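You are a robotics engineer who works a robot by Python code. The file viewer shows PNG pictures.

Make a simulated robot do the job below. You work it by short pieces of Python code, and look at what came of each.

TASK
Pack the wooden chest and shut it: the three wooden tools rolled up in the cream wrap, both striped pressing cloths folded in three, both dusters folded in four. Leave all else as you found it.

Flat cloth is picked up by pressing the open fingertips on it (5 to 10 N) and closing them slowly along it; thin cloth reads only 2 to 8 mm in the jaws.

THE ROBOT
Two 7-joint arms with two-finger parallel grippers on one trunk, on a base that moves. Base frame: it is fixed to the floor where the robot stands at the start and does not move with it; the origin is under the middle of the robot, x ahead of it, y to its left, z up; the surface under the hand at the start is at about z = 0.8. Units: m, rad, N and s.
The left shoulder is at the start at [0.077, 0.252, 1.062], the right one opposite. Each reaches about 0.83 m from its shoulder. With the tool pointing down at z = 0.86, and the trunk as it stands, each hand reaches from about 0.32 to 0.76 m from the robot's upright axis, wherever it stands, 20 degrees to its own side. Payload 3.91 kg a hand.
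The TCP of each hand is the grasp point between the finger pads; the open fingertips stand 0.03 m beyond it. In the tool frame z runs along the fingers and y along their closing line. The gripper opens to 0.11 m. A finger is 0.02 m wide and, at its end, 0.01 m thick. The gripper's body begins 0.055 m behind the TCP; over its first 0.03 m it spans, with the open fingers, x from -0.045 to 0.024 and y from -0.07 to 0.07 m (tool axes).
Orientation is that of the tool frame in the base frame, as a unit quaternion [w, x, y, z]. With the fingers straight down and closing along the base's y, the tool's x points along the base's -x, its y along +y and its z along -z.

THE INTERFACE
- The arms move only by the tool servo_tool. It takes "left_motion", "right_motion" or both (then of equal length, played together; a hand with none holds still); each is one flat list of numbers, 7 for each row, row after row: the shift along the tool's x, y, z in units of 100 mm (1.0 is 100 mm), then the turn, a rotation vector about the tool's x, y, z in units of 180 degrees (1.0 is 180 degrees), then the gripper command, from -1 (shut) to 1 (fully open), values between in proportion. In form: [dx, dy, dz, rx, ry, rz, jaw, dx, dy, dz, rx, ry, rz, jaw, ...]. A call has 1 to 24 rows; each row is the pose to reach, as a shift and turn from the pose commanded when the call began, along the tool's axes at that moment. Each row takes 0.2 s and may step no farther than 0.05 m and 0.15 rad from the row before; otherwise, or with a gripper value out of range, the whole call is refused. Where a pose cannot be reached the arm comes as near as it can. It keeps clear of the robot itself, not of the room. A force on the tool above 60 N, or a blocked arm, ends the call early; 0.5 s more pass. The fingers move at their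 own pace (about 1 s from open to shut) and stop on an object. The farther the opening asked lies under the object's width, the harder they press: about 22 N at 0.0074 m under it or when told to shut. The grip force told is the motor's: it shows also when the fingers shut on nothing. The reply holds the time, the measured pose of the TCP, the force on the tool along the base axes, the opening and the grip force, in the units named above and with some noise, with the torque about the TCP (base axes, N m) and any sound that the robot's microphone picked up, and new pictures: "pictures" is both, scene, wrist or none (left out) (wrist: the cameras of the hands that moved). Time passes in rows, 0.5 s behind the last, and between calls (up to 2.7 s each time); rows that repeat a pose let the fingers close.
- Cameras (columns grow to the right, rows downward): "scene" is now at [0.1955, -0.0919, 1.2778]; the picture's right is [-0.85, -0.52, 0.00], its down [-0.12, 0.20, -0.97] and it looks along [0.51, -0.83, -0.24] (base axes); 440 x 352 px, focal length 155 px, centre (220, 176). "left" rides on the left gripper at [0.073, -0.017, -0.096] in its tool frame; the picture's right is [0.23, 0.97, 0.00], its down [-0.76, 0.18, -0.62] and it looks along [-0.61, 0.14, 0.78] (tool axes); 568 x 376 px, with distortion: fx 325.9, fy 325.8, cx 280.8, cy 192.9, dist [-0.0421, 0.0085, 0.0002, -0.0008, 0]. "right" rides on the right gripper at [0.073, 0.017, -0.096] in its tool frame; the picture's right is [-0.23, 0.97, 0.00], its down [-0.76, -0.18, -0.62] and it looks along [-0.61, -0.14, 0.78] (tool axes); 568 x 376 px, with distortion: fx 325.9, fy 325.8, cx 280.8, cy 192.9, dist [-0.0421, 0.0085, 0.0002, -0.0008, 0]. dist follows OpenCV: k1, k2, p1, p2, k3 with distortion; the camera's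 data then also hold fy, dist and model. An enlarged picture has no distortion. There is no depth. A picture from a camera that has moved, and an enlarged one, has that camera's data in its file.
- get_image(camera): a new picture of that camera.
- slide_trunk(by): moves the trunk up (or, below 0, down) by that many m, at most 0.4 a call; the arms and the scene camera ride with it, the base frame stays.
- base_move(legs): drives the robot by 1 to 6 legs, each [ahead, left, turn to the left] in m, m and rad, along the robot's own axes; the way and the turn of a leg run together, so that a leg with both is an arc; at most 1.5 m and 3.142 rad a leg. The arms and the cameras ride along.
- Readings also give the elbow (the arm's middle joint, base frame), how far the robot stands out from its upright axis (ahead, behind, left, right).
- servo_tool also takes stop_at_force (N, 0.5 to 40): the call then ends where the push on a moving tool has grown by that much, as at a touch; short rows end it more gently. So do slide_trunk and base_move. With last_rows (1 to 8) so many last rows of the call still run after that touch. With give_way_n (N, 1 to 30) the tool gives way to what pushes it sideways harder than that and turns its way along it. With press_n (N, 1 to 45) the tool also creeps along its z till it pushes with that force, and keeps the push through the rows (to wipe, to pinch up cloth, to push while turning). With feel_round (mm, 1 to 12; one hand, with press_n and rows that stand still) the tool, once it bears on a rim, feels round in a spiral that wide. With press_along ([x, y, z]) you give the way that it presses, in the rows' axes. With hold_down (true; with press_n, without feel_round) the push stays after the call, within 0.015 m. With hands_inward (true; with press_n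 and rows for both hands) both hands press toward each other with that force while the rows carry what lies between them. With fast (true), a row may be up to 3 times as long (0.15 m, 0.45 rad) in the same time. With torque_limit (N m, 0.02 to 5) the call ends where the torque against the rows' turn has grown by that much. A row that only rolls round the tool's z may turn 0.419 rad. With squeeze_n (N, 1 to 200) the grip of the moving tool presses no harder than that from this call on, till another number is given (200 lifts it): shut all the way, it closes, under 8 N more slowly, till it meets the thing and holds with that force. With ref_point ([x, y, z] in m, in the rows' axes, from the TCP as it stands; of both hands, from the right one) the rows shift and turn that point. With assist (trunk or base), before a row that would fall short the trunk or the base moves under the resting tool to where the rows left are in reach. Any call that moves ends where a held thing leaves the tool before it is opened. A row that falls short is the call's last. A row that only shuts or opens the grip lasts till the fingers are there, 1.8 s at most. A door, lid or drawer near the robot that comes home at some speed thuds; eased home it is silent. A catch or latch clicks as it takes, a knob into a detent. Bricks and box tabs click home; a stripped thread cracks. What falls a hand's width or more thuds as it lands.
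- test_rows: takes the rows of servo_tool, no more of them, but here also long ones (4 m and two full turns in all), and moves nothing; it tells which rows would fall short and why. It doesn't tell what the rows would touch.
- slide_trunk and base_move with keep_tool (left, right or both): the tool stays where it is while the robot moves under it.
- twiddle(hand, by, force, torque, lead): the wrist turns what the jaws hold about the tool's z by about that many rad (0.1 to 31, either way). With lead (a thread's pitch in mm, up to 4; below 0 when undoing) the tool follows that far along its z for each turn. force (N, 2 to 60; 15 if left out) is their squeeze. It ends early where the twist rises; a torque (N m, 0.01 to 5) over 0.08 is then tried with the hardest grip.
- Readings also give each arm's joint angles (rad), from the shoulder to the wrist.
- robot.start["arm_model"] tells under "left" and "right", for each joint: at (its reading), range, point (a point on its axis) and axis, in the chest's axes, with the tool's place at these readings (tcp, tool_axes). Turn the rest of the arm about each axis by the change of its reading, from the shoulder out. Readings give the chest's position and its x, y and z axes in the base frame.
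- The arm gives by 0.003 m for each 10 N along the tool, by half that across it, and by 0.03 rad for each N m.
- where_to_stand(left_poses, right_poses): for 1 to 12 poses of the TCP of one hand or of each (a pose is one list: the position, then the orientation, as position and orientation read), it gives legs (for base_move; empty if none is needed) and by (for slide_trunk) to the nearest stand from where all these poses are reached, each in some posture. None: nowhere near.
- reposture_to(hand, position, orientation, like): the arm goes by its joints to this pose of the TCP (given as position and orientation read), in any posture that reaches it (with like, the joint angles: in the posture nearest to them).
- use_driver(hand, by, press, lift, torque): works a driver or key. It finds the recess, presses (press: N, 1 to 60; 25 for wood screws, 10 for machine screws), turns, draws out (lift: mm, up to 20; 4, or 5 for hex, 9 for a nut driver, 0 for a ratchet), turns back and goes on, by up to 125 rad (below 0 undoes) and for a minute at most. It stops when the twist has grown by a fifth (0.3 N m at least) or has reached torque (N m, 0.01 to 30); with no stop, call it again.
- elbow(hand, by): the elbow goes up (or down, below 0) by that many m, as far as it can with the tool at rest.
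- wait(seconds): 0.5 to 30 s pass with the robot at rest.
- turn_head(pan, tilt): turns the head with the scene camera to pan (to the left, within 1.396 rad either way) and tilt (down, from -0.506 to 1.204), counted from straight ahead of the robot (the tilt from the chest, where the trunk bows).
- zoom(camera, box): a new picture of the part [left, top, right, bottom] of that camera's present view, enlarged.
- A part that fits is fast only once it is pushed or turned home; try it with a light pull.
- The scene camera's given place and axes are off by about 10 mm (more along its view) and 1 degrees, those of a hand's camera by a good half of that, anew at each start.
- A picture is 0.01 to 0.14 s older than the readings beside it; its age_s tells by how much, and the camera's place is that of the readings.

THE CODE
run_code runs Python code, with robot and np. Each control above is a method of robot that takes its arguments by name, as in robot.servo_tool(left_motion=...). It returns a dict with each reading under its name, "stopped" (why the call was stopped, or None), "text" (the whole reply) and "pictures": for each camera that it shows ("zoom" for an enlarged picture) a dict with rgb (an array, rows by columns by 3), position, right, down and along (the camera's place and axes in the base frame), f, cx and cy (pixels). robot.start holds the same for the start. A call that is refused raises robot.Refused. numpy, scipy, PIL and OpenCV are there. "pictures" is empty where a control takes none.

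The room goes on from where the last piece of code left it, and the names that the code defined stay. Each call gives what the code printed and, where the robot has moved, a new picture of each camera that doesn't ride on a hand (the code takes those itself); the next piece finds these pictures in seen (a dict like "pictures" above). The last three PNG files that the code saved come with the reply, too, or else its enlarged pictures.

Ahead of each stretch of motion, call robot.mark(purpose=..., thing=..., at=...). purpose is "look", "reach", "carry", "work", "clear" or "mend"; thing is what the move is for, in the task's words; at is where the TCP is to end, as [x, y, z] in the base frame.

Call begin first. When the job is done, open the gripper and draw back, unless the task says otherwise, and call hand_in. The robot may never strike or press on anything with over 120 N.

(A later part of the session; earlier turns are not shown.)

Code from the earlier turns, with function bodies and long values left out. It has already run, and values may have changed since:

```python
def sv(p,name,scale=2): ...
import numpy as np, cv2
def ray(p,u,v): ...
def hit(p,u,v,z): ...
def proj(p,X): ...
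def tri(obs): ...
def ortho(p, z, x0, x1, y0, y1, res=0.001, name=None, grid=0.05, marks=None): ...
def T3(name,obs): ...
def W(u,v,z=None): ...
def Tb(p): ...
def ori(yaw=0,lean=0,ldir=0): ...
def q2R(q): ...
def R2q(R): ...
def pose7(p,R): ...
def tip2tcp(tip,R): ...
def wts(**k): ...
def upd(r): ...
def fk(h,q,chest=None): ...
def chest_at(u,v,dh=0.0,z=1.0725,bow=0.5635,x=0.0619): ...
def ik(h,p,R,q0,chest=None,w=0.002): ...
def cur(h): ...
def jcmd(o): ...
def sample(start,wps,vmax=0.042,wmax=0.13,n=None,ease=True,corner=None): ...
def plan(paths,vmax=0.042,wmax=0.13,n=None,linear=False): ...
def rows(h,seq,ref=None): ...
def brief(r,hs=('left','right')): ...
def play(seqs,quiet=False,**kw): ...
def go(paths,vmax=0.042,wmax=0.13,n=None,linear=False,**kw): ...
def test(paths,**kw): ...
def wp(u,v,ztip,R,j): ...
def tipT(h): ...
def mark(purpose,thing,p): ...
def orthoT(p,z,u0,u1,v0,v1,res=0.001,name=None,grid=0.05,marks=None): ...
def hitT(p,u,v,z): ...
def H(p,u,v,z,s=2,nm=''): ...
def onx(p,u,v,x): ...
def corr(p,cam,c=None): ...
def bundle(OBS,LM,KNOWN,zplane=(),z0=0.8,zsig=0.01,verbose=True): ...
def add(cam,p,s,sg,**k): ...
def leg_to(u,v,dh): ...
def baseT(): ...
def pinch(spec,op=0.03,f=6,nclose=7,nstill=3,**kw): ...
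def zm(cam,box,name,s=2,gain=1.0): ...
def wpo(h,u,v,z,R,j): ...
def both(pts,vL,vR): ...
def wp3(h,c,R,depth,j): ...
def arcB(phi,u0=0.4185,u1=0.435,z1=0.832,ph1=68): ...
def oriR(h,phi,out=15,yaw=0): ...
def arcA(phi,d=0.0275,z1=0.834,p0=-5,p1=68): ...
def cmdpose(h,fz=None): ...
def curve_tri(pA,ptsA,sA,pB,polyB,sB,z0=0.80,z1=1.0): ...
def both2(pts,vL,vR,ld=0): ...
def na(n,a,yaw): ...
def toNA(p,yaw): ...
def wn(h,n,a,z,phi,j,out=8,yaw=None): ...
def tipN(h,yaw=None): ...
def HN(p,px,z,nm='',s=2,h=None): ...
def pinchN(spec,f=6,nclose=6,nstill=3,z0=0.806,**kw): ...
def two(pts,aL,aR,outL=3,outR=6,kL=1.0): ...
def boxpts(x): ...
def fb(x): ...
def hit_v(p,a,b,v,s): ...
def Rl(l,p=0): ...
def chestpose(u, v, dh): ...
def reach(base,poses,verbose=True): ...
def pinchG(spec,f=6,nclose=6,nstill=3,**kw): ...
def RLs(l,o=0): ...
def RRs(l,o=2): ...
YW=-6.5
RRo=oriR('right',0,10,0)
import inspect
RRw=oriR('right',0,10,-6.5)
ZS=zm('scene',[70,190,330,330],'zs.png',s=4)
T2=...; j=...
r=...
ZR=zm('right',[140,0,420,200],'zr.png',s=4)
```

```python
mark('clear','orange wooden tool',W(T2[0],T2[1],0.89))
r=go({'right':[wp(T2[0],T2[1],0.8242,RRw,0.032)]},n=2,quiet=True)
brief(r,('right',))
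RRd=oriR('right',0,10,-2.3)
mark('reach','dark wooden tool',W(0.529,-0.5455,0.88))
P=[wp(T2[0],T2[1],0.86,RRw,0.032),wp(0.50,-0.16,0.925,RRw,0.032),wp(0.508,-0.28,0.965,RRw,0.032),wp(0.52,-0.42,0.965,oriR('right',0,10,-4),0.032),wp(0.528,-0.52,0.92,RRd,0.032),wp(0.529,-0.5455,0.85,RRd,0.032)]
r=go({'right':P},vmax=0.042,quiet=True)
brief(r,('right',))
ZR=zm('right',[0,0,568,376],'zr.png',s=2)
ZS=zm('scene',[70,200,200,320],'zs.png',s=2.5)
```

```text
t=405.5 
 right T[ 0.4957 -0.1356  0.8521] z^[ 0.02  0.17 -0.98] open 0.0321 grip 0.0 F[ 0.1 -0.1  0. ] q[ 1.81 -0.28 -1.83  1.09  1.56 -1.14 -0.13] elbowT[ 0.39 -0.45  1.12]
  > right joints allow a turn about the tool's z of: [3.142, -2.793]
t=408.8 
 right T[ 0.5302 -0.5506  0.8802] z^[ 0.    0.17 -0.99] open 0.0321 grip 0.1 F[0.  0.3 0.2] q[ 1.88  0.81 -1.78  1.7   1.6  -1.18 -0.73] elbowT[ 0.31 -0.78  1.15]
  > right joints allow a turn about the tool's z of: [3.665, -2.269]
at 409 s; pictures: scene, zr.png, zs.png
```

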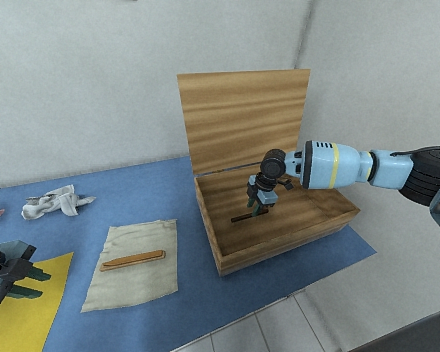

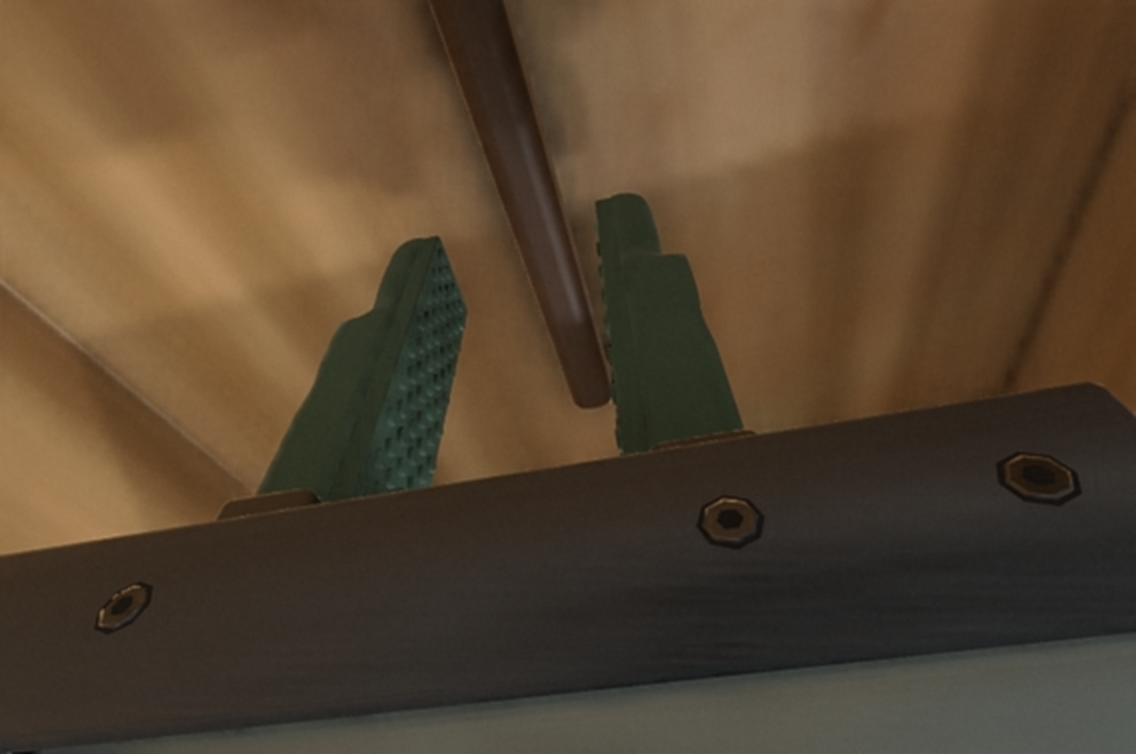

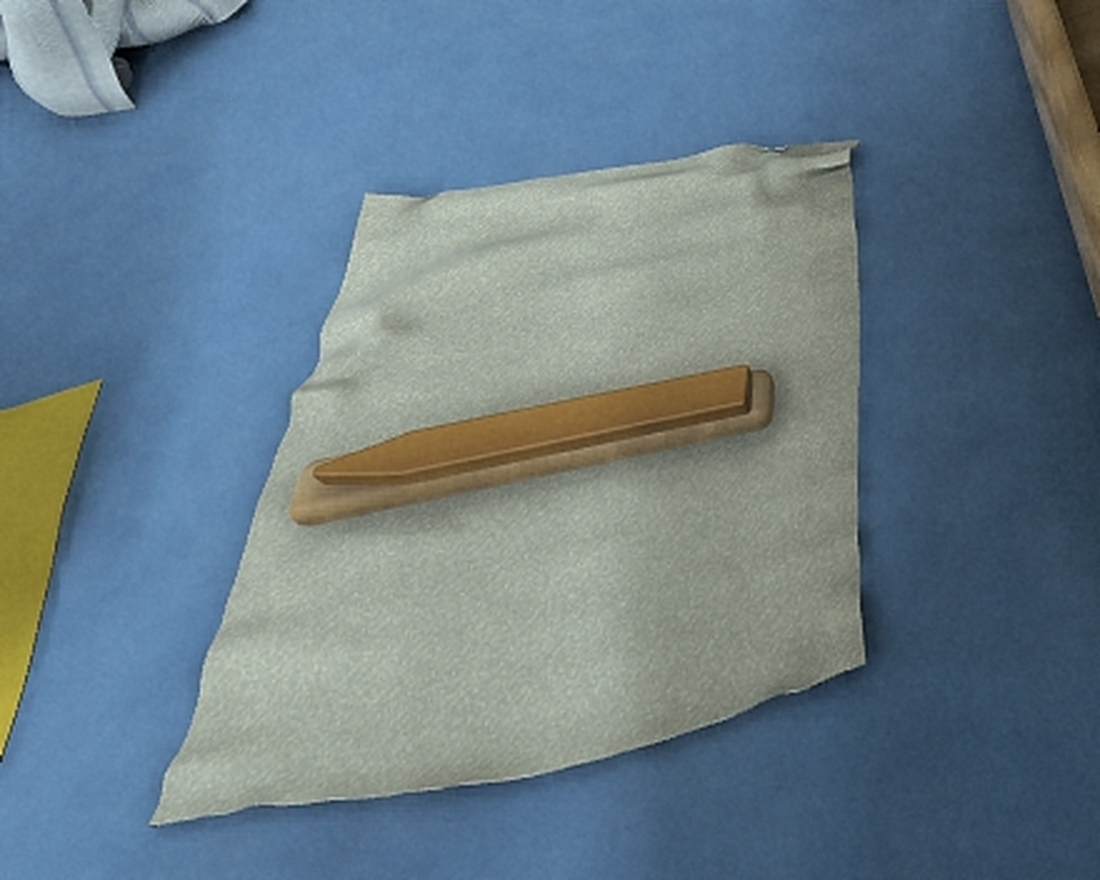

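```python
for nm,px,py,z in [('dark L',593,404,0.826),('d e1',428,0,0.822),('d e2',502,0,0.822)]:
    H(ZR,px,py,z,2,nm)
mark('reach','dark wooden tool',W(0.5295,-0.5455,0.848))
r=go({'right':[wp(0.5295,-0.5455,0.83,RRd,0.032),wp(0.5295,-0.5455,0.8178,RRd,0.032)]},vmax=0.02,quiet=True)
j=0.010
r=go({'right':[wp(0.5295,-0.5455,0.8178,RRd,j)]},n=2,quiet=True)
brief(r,('right',))
if r['right_opening']>0.0125:
    T3=(0.4965,-0.1325)
    mark('carry','dark wooden tool',W(T3[0],T3[1],0.87))
    P=[wp(0.5295,-0.5455,0.86,RRd,j),wp(0.527,-0.535,0.925,RRd,j),wp(0.52,-0.47,0.965,RRd,j),wp(0.51,-0.37,0.972,oriR('right',0,10,-4),j),wp(0.50,-0.24,0.96,RRw,j),wp(T3[0],-0.155,0.92,RRw,j),wp(T3[0],T3[1],0.87,RRw,j),wp(T3[0],T3[1],0.843,RRw,j)]
    r=go({'right':P},vmax=0.04,quiet=True)
    brief(r,('right',)); print(toNA(tipT('right'),-6.5))
    ZR=zm('right',[0,0,568,376],'zr.png',s=2)
```

```text
dark L [ 0.5329 -0.4661  0.826 ]
d e1 [ 0.5376 -0.5907  0.822 ]
d e2 [ 0.5237 -0.5868  0.822 ]
t=410.1 
 right T[ 0.5294 -0.551   0.8475] z^[ 0.01  0.17 -0.98] open 0.0137 grip 7.6 F[-0.3 -0.5  0. ] q[ 1.82  0.79 -1.79  1.67  1.55 -1.13 -0.74] elbowT[ 0.31 -0.78  1.13]
  > right joints allow a turn about the tool's z of: [3.665, -2.269]
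t=413.6 
 right T[ 0.4942 -0.1371  0.8743] z^[ 0.02  0.18 -0.98] open 0.0135 grip 9.2 F[-0.2 -0.1  0. ] q[ 1.86 -0.26 -1.81  1.14  1.58 -1.16 -0.12] elbowT[ 0.39 -0.45  1.13]
  > right joints allow a turn about the tool's z of: [3.142, -2.793]
[0.50646734 0.07499412]
at 414 s; pictures: scene, zr.png
```

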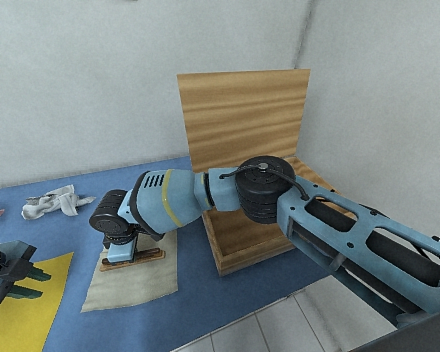

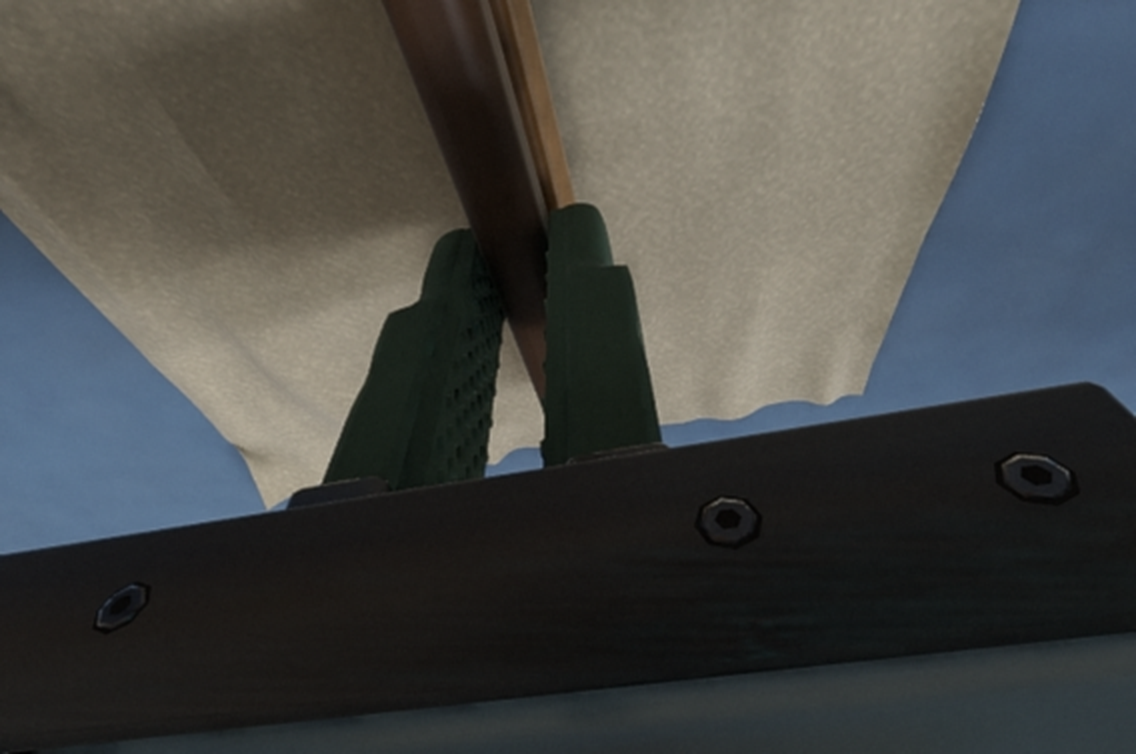

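```python
ZL=zm('left',[250,170,370,290],'zl.png',s=2)
ZS=zm('scene',[90,230,180,290],'zs.png',s=2.5)
print(ZL['rgb'].shape)
```

```text
(377, 568, 3)
at 414 s; pictures: zl.png, zs.png
```

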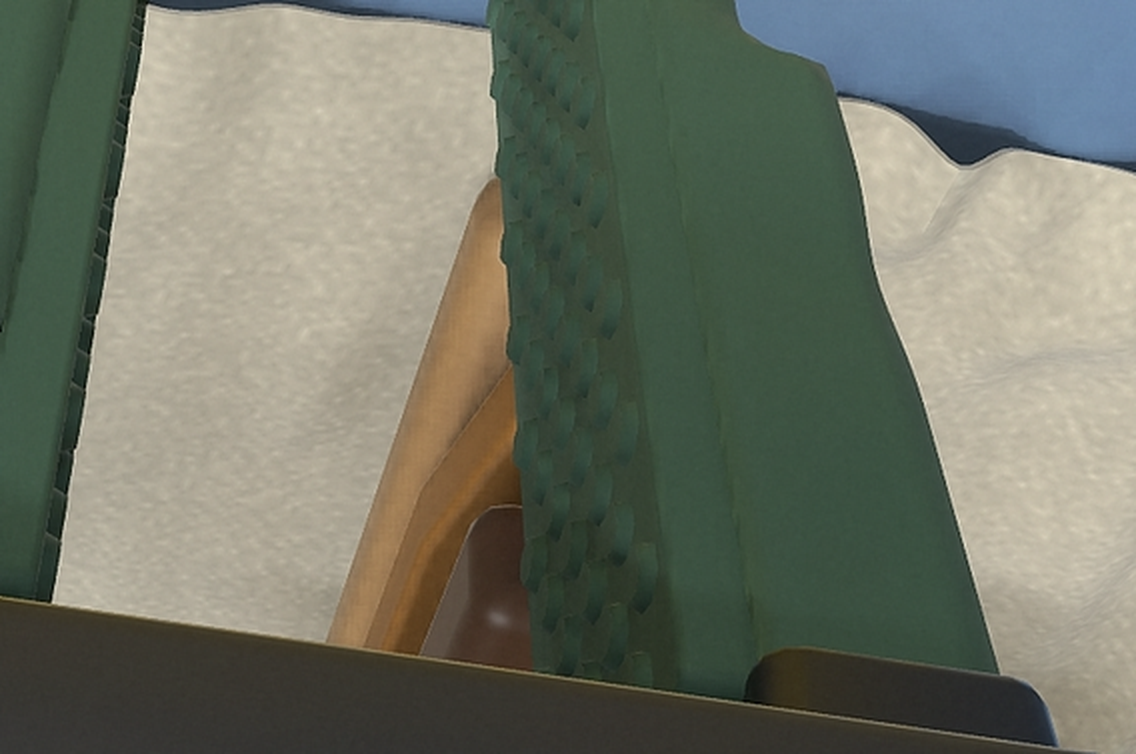

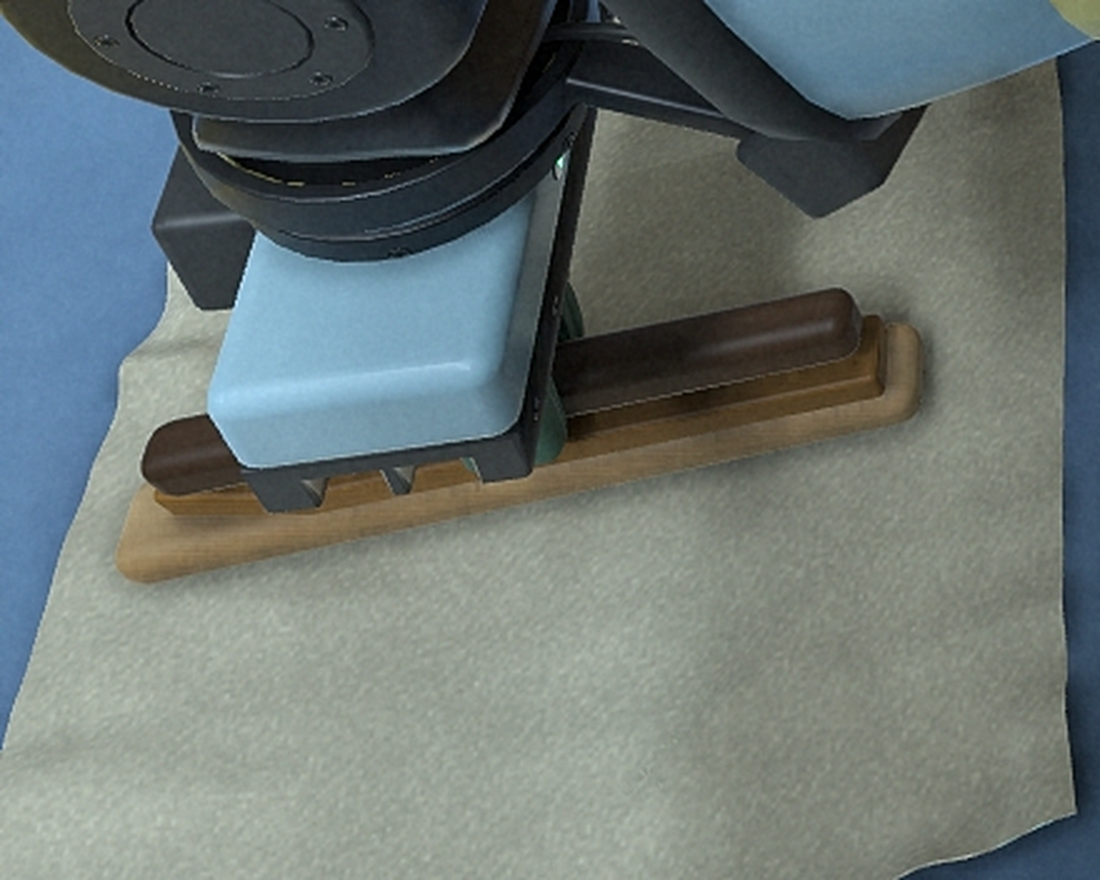

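```python
r=go({'right':[wp(T3[0],T3[1],0.837,RRw,j),wp(T3[0],T3[1],0.833,RRw,j),wp(T3[0],T3[1],0.833,RRw,j)]},vmax=0.008,quiet=True)
brief(r,('right',)); print(tipT('right'),toNA(tipT('right'),-6.5))
```

```text
t=414.2 
 right T[ 0.4961 -0.1375  0.8655] z^[ 0.02  0.18 -0.98] open 0.0135 grip 10.2 F[-0.4  0.2  5.7] q[ 1.84 -0.26 -1.82  1.12  1.57 -1.15 -0.14] elbowT[ 0.39 -0.45  1.13]
  > right joints allow a turn about the tool's z of: [3.142, -2.793]
[ 0.49661552 -0.13220813  0.835978  ] [0.50838958 0.07513981]
at 415 s; pictures: scene
```

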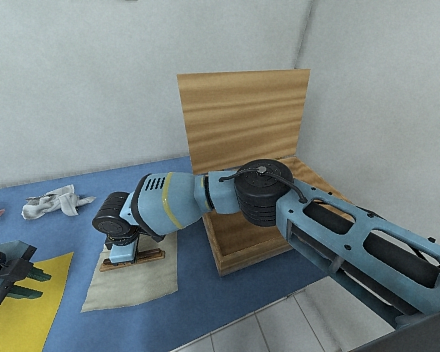

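```python
mark('clear','dark wooden tool',W(T3[0],T3[1],0.89))
r=go({'right':[wp(T3[0],T3[1],0.8355,RRw,j),wp(T3[0],T3[1],0.8358,RRw,0.028),wp(T3[0],T3[1],0.8358,RRw,0.028)]},n=3,quiet=True)
brief(r,('right',))
import linecache
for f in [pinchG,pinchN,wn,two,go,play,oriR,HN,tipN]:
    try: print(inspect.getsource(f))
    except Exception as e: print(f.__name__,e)
```

```text
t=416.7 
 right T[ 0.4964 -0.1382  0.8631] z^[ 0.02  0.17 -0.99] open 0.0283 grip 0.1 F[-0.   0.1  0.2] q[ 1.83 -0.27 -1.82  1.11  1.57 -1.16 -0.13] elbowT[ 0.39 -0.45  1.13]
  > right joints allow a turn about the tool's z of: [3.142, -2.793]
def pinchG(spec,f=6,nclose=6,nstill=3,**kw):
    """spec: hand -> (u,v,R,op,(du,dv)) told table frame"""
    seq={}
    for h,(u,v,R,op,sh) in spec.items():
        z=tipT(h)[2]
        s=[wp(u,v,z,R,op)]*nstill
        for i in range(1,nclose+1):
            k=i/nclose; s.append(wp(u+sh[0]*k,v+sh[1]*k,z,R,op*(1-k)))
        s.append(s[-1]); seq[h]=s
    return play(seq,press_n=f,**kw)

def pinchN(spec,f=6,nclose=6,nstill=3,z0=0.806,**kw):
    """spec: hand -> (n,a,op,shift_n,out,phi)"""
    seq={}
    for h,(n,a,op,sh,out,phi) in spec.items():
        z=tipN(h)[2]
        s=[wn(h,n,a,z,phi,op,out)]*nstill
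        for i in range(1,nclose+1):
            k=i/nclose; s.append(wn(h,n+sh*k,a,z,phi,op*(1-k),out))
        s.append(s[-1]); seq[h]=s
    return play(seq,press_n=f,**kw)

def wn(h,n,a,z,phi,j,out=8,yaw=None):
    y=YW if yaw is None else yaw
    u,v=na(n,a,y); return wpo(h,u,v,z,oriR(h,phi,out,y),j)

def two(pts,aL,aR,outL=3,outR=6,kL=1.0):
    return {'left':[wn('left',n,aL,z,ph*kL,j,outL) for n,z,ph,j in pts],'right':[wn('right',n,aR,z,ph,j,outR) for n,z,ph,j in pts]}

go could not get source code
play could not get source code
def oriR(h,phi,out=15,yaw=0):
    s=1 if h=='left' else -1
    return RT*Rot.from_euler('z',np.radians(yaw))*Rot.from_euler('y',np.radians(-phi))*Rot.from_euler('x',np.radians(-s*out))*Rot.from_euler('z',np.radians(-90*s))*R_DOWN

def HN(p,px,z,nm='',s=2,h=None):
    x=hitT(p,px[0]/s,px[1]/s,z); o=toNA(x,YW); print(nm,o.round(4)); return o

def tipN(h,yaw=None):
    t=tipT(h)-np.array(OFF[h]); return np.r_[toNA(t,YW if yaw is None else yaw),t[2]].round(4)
at 417 s; pictures: scene
```

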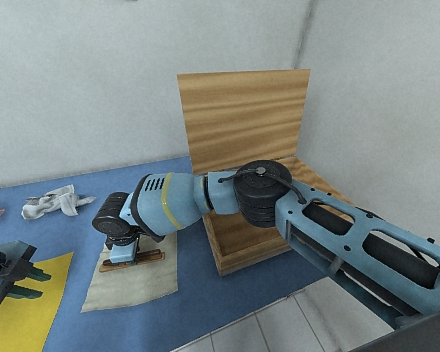

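```python
aL,aR=-0.014,0.156
def tq(P,**kw):
    t=test(P,**kw)['text']; return t
for outR in (2,5):
    print('near flap',outR)
    P={'left':[wn('left',0.43,aL+-0.02,0.87,0,0.02,3),wn('left',0.41,aL,0.81,0,0.02,2),wn('left',0.48,aL,0.88,0,0,2),wn('left',0.525,aL,0.835,-25,0,2)],
       'right':[wn('right',0.49,0.09,0.87,0,0.02,9),wn('right',0.41,aR,0.81,0,0.02,outR),wn('right',0.48,aR,0.88,0,0,outR+2),wn('right',0.525,aR,0.835,-15,0,outR+4)]}
    tq(P)
for outR in (3,8,12):
  for phi in (0,15):
    print('far edge',outR,phi)
    P={'left':[wn('left',0.5,aL,0.87,0,0.02,3),wn('left',0.625,aL,0.805,phi,0.02,2)],
       'right':[wn('right',0.52,0.12,0.87,0,0.02,9),wn('right',0.62,aR,0.805,phi,0.02,outR)]}
    tq(P)
```

```text
near flap 2
N 13 every row is in reach
near flap 5
N 13 every row is in reach
far edge 3 0
N 7 every row is in reach
far edge 3 15
N 7 every row is in reach
far edge 8 0
N 7 every row is in reach
far edge 8 15
N 7 every row is in reach
far edge 12 0
N 7 every row is in reach
far edge 12 15
N 7 every row is in reach
at 417 s; pictures: scene
```

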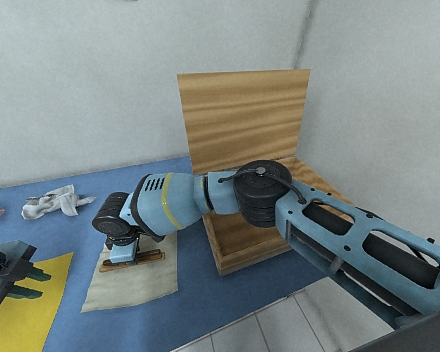

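```python
mark('reach','cream wrap',wn('right',0.405,aR,0.82,0,0.022,3)[0])
P={'left':[wn('left',0.44,-0.10,0.868,0,0.022,4),wn('left',0.42,-0.06,0.86,0,0.022,3),wn('left',0.41,aL-0.005,0.84,0,0.022,2),wn('left',0.409,aL,0.822,0,0.022,2)],
   'right':[wp(T3[0],T3[1],0.862,RRw,0.028),wn('right',0.46,0.11,0.868,0,0.024,8),wn('right',0.412,aR-0.005,0.845,0,0.022,4),wn('right',0.405,aR,0.822,0,0.022,3)]}
r=go(P,vmax=0.025,quiet=True); brief(r)
ZL=zm('left',[0,0,568,376],'zl.png',s=2)
ZR=zm('right',[0,0,568,376],'zr.png',s=2)
ZS=zm('scene',[70,200,200,320],'zs.png',s=2.5)
```

```text
t=418.8 
 left T[ 0.4078 -0.0311  0.852 ] z^[-0.   -0.04 -1.  ] open 0.0222 grip 0.0 F[-0.2 -0.1  1.2] q[ 1.63  1.19 -1.67  2.27  1.22 -1.31 -0.48] elbowT[0.28 0.24 1.12]
 right T[ 0.3915 -0.203   0.8563] z^[ 0.01  0.05 -1.  ] open 0.0219 grip 0.0 F[ 0.1 -0.1  0.2] q[ 1.92 -0.12 -1.92  1.66  1.47 -1.19  0.28] elbowT[ 0.41 -0.5   1.15]
  > left joints allow a turn about the tool's z of: [2.443, -3.491]
  > right joints allow a turn about the tool's z of: [2.793, -3.142]
at 419 s; pictures: scene, zl.png, zr.png, zs.png
```

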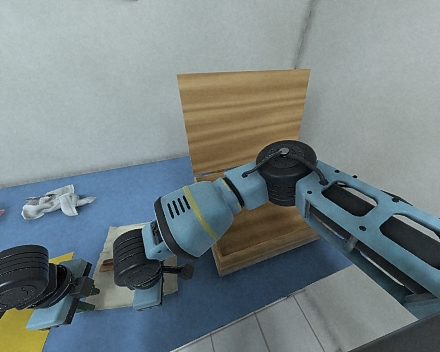

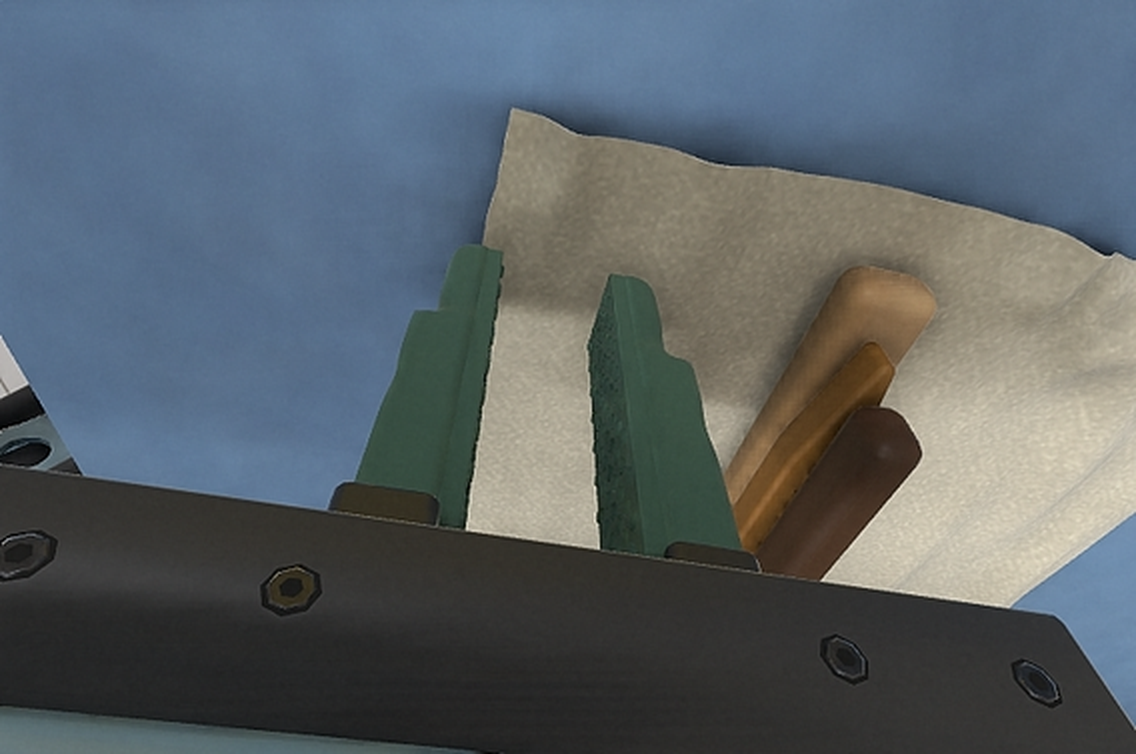

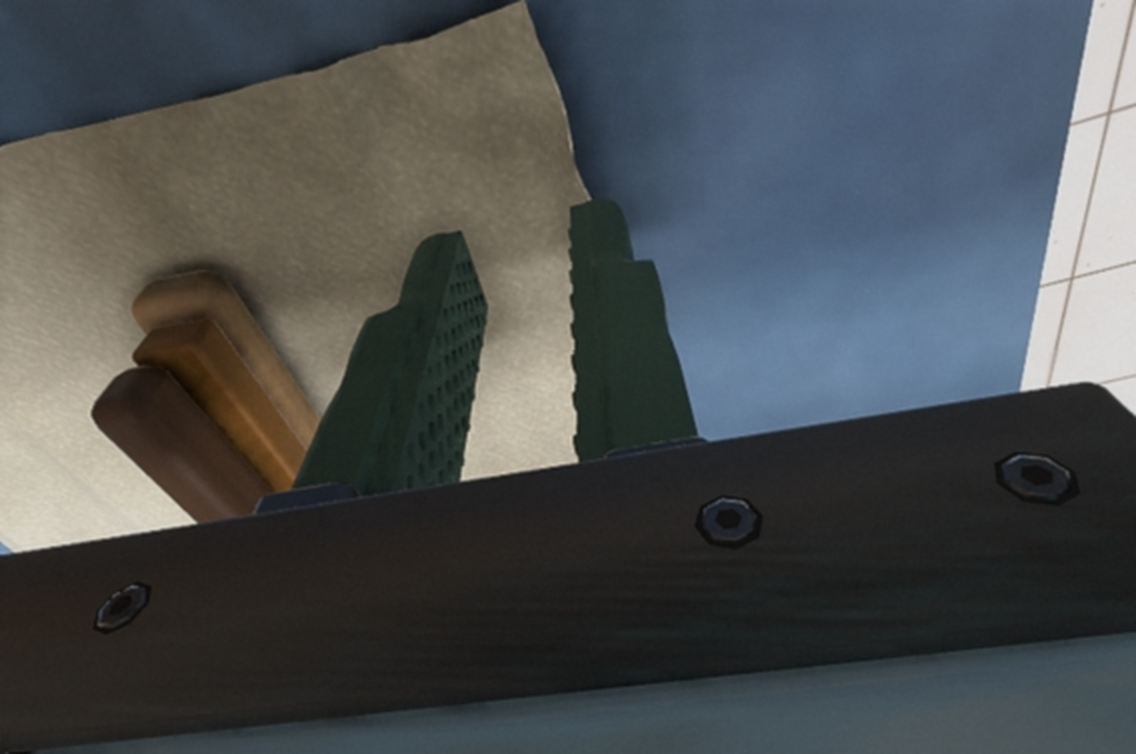

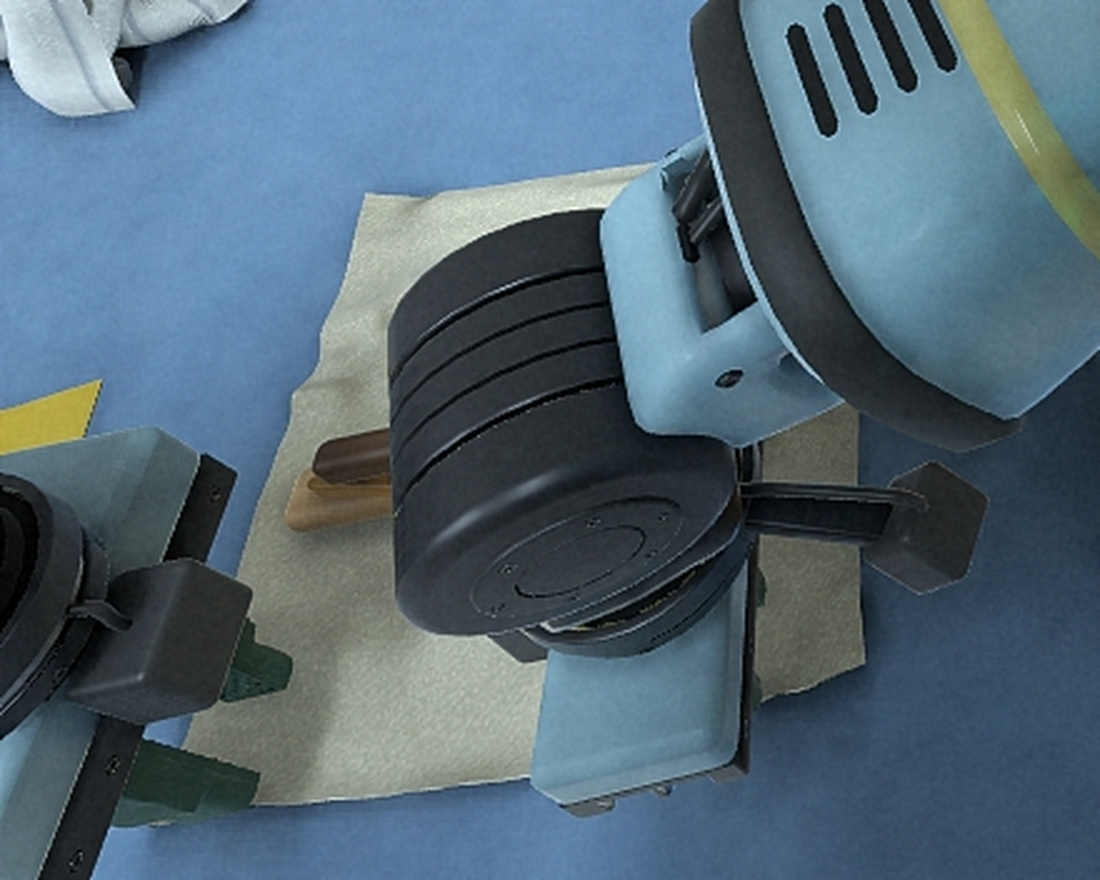

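```python
for nm,px,z in [('L corner',(512,108),0.802),('L edge',(484,243),0.802),('L pale near bottom',(790,350),0.808),('L pale near bottom2',(727,470),0.808),('L dark far top',(920,455),0.836),('L dark far top2',(822,580),0.836)]: HN(ZL,px,z,nm)
print(tipN('left'))
for nm,px,z in [('R corner',(526,2),0.807),('R edge',(570,130),0.807),('R edge',(590,198),0.807),('R pale near',(250,310),0.813),('R pale near2',(318,415),0.813),('R dark far top',(93,412),0.841),('R dark far top2',(197,522),0.841)]: HN(ZR,px,z,nm)
print(toNA(tipT('right'),YW), tipN('right'))
```

```text
L corner [ 0.3936 -0.0468]
L edge [ 0.3924 -0.0137]
L pale near bottom [ 0.4776 -0.0043]
L pale near bottom2 [0.4798 0.0444]
L dark far top [5.065e-01 5.000e-04]
L dark far top2 [0.5097 0.0562]
[ 0.4088 -0.0142  0.822 ]
R corner [0.4027 0.1993]
R edge [0.3997 0.1741]
R edge [0.3984 0.1579]
R pale near [0.4875 0.1508]
R pale near2 [0.4883 0.1129]
R dark far top [0.5171 0.1488]
R dark far top2 [0.519  0.1064]
[0.41216993 0.15585789] [0.4052 0.1567 0.8213]
at 419 s; pictures: none, as the robot has not moved
```

```python
nL0,nR0=0.4062,0.4052
r=go({'left':[wn('left',nL0,aL,0.807,0,0.019,2)],'right':[wn('right',nR0,aR,0.807,0,0.019,2)]},vmax=0.015,quiet=True)
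r=pinchN({'left':(nL0,aL,0.019,0.007,2,0),'right':(nR0,aR,0.019,0.007,2,0)},f=6.5)
print(tipN('left'),tipN('right'))
ZL=zm('left',[170,20,520,290],'zl.png',2)
ZR=zm('right',[30,20,400,290],'zr.png',2,1.3)
```

```text
t=421.8 
 left T[ 0.411  -0.0323  0.8325] z^[-0.01 -0.03 -1.  ] open 0.0017 grip 7.5 F[-2.1  0.   5.9] q[ 1.59  1.16 -1.68  2.22  1.18 -1.28 -0.49] elbowT[0.28 0.24 1.11]
 right T[ 0.3968 -0.2018  0.8341] z^[ 0.    0.04 -1.  ] open 0.0013 grip 13.3 F[-3.6 -0.2  8.1] q[ 1.87 -0.14 -1.94  1.6   1.45 -1.18  0.25] elbowT[ 0.4  -0.5   1.13]
  > left joints allow a turn about the tool's z of: [2.618, -3.491]
  > right joints allow a turn about the tool's z of: [2.793, -3.142]
 rows 10 err 0.0081
[ 0.412  -0.0134  0.8025] [0.4101 0.1553 0.7991]
at 422 s; pictures: scene, zl.png, zr.png
```

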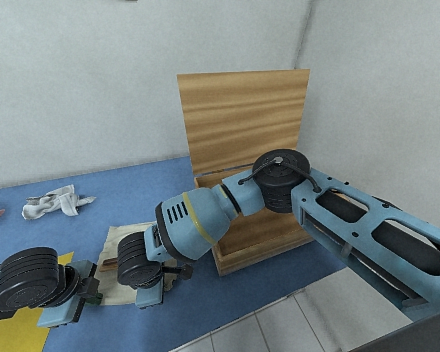

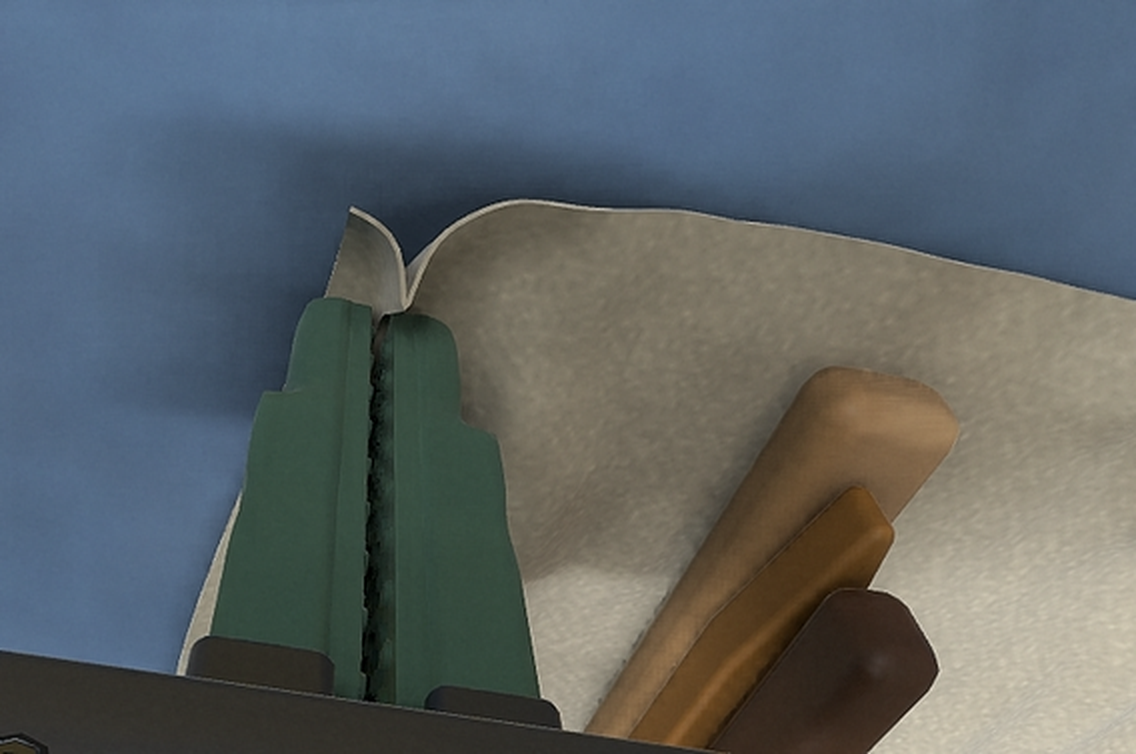

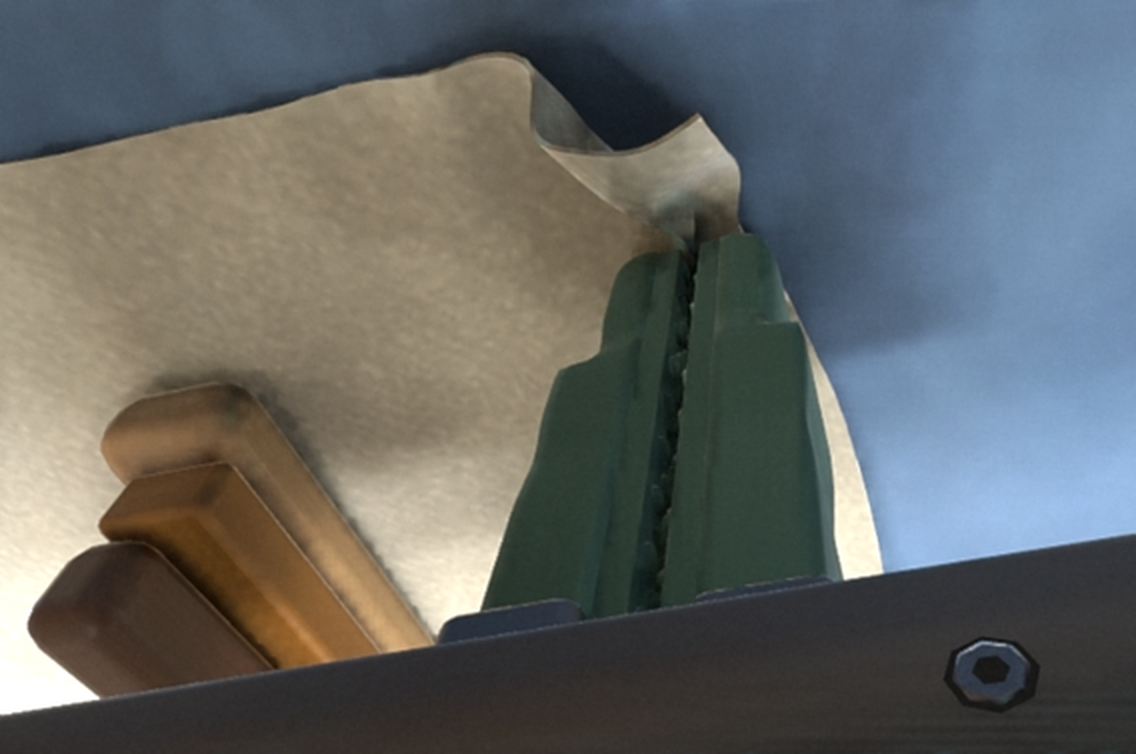

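```python
def wrappath(poly,L,angs,sgn=1):
    """poly: corner list (n rel, z) in wrapping order; angs: direction of the free part in deg (0 = back along table, 90 up, 180 forward)"""
    out=[]
    for a in angs:
        d=np.array([-np.cos(np.radians(a)),np.sin(np.radians(a))])
        p=np.array(poly[0]); rem=L
        for q in poly[1:]:
            e=np.array(q)-p; ea=np.degrees(np.arctan2(e[1],-e[0]))%360
            if a>ea and rem>np.linalg.norm(e): rem-=np.linalg.norm(e); p=np.array(q)
            else: break
        x=p+d*rem; out.append((sgn*x[0],x[1]))
    return out
poly=[(-0.0115,0),(-0.0115,0.015),(-0.006,0.042),(0.006,0.042),(0.0115,0.015)]
angs=[12,30,50,70,90,110,130,150,165]
phis=[0,0,0,-2,-5,-9,-13,-17,-20]
pl=wrappath(poly,0.0725-0.003,angs); pr=wrappath(poly,0.0785-0.004,angs)
print(np.round(pl,3)); print(np.round(pr,3))
cL,cR=0.498,0.501
P={'left':[wn('left',cL+x,aL,0.8025+z,ph,0,2) for (x,z),ph in zip(pl,phis)],
   'right':[wn('right',cR+x,aR,0.80+z,ph*0.8,0,2+0.4*i) for i,((x,z),ph) in enumerate(zip(pr,phis))]}
mark('work','cream wrap',P['left'][-1][0])
test(P,vmax=0.016)
r=go(P,vmax=0.016,quiet=True); brief(r)
print(tipN('left'),tipN('right'))
ZL=zm('left',[120,0,520,290],'zl.png',2)
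ZR=zm('right',[50,0,450,290],'zr.png',2,1.2)
```

```text
[[-0.079  0.014]
 [-0.072  0.035]
 [-0.056  0.053]
 [-0.035  0.065]
 [-0.012  0.069]
 [ 0.003  0.067]
 [ 0.011  0.063]
 [ 0.017  0.055]
 [ 0.02   0.049]]
[[-0.084  0.015]
 [-0.076  0.037]
 [-0.059  0.057]
 [-0.037  0.07 ]
 [-0.012  0.074]
 [ 0.005  0.072]
 [ 0.015  0.066]
 [ 0.022  0.058]
 [ 0.025  0.05 ]]
N 11 every row is in reach
t=424.6 
 left T[ 0.5278 -0.0448  0.879 ] z^[-0.34  0.   -0.94] open 0.0017 grip 7.5 F[-0.2  0.8  1.5] q[ 1.74  0.82 -1.59  1.58  1.67 -1.62 -0.84] elbowT[0.37 0.16 1.12]
 right T[ 0.5214 -0.218   0.8815] z^[-0.26  0.12 -0.96] open 0.0013 grip 12.9 F[-0.1  0.4 -0.2] q[ 1.82 -0.15 -1.72  0.99  1.82 -1.41 -0.43] elbowT[ 0.4  -0.49  1.12]
  > left joints allow a turn about the tool's z of: [2.094, -3.84]
  > right joints allow a turn about the tool's z of: [3.491, -2.443]
[ 0.5194 -0.0141  0.8508] [0.5275 0.1556 0.8478]
at 425 s; pictures: scene, zl.png, zr.png
```

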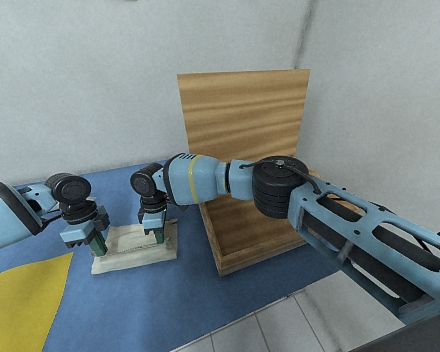

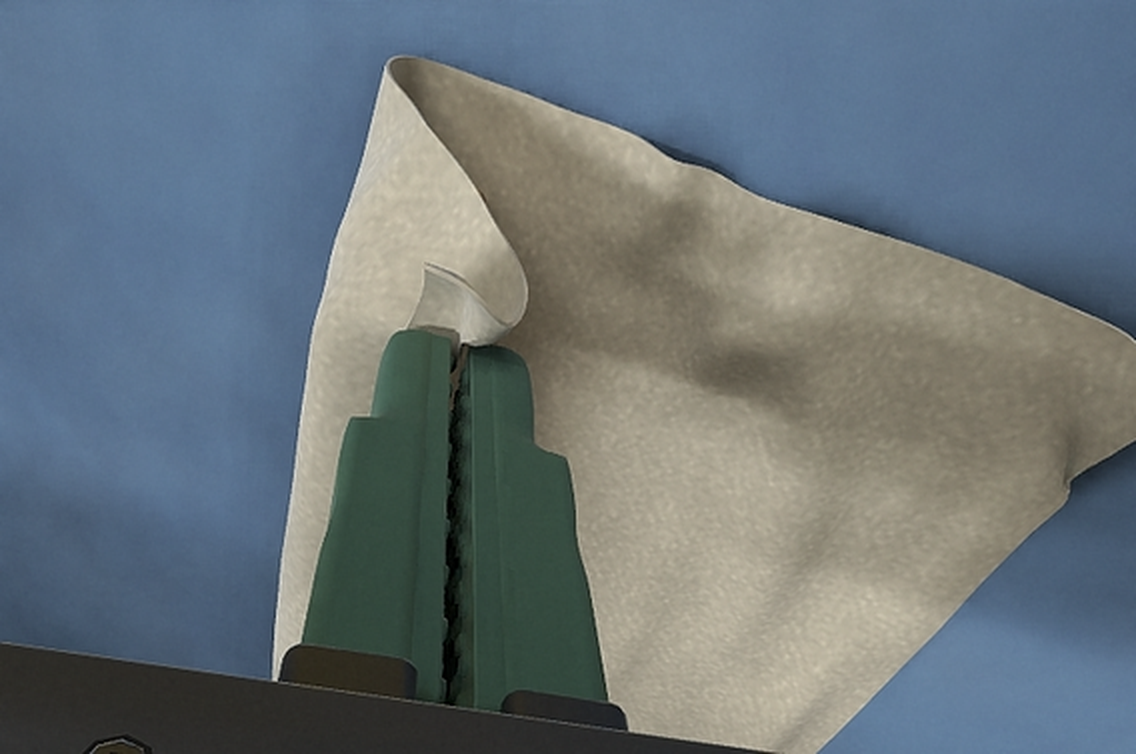

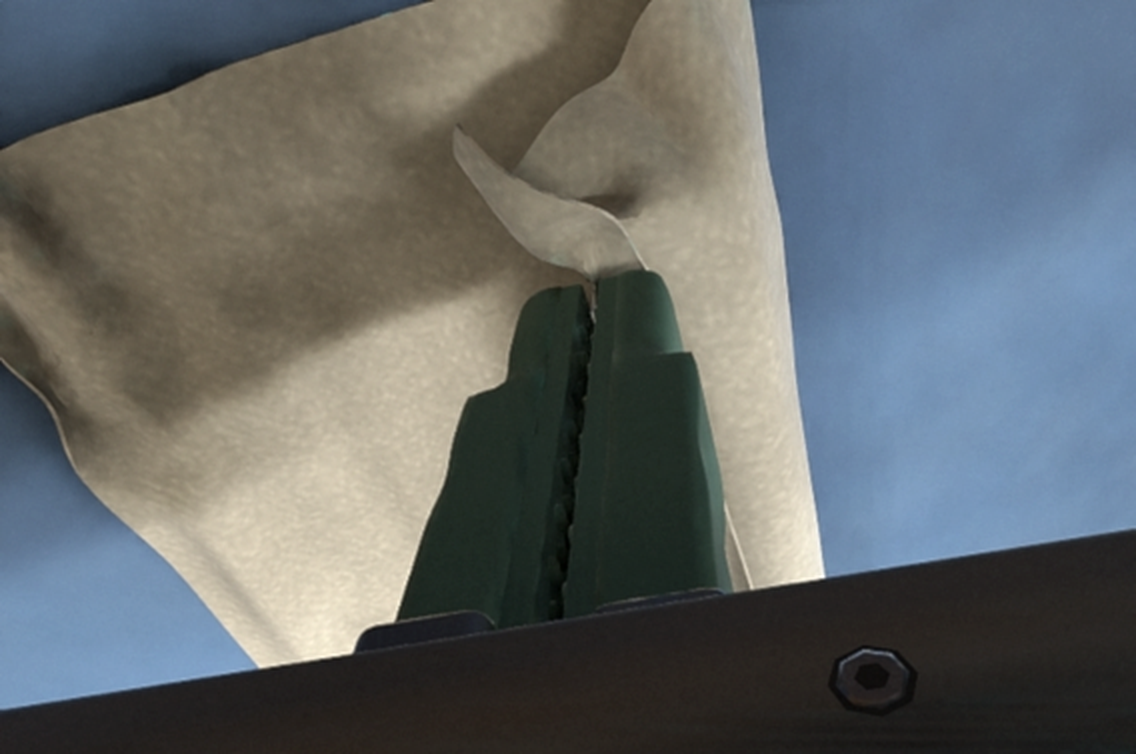

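```python
ZS=zm('scene',[82,205,192,293],'zs.png',s=2.5,gain=1.1)
for nm,px,z in [('L near fold',(390,62),0.808),('L near fold2',(315,330),0.81),('L near fold3',(275,670),0.81)]: HN(ZL,px,z,nm)
for nm,px,z in [('R near fold',(750,10),0.813),('R near fold2',(790,300),0.815),('R near fold3',(823,570),0.815)]: HN(ZR,px,z,nm)
```

```text
L near fold [ 0.4827 -0.0503]
L near fold2 [0.4754 0.0107]
L near fold3 [0.4768 0.1425]
R near fold [0.4889 0.1836]
R near fold2 [0.4885 0.1247]
R near fold3 [0.4881 0.0298]
at 425 s; pictures: zs.png
```

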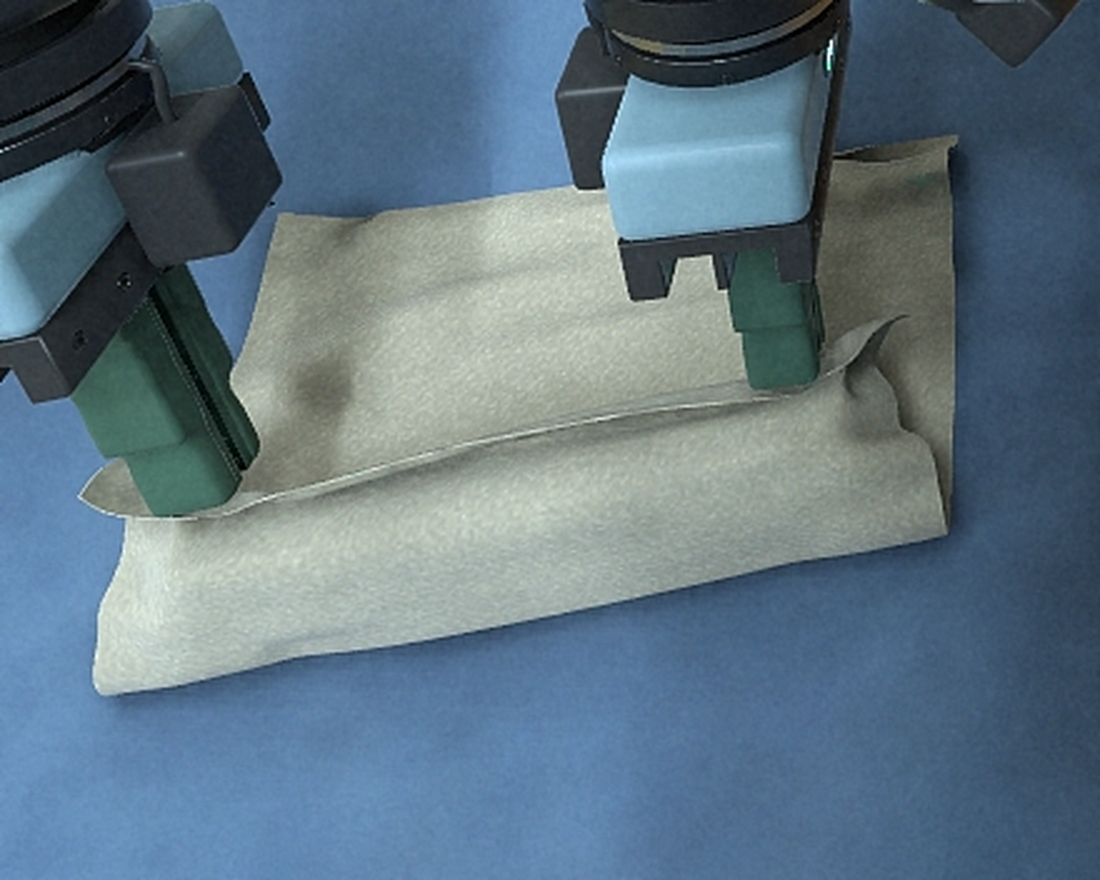

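```python
def two2(ptsL,ptsR,outL=2,outR=5):
    return {'left':[wn('left',n,aL,z,ph,j,outL) for n,z,ph,j in ptsL],'right':[wn('right',n,aR,z,ph,j,outR) for n,z,ph,j in ptsR]}
r=go(two2([(0.523,0.845,-22,0)],[(0.5305,0.842,-18,0)]),n=2,quiet=True)
mark('clear','cream wrap',wn('left',0.56,aL,0.85,0,0,3)[0])
r=play(two2([(0.527,0.843,-22,0.008),(0.532,0.840,-22,0.016),(0.540,0.838,-20,0.018),(0.552,0.838,-15,0.02)],[(0.5345,0.840,-18,0.008),(0.5395,0.837,-18,0.016),(0.547,0.835,-16,0.018),(0.558,0.835,-12,0.02)]),quiet=True)
mark('reach','cream wrap',wn('left',0.62,aL,0.825,0,0,3)[0])
r=go(two2([(0.575,0.845,-8,0.02),(0.61,0.835,0,0.02),(0.62,0.825,0,0.02)],[(0.578,0.842,-6,0.02),(0.605,0.835,0,0.02),(0.612,0.825,0,0.02)],2,3),vmax=0.02,quiet=True)
brief(r)
ZL=zm('left',[0,0,568,376],'zl.png',2)
ZR=zm('right',[0,0,568,376],'zr.png',2,1.2)
ZS=zm('scene',[82,205,192,293],'zs.png',s=2.5,gain=1.1)
```

```text
t=428.9 
 left T[ 0.6175 -0.0548  0.8549] z^[-0.01 -0.04 -1.  ] open 0.0198 grip 0.1 F[-0.2 -0.   1.5] q[ 1.72  0.75 -1.58  1.43  1.45 -1.35 -0.92] elbowT[0.38 0.14 1.11]
 right T[ 0.5972 -0.226   0.86  ] z^[ 0.01  0.05 -1.  ] open 0.0203 grip 0.1 F[-0.3  0.2 -0.1] q[ 1.83 -0.26 -1.83  0.73  1.67 -1.28 -0.54] elbowT[ 0.39 -0.46  1.12]
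  > left joints allow a turn about the tool's z of: [2.094, -3.84]
  > right joints allow a turn about the tool's z of: [3.491, -2.443]
at 429 s; pictures: scene, zl.png, zr.png, zs.png
```

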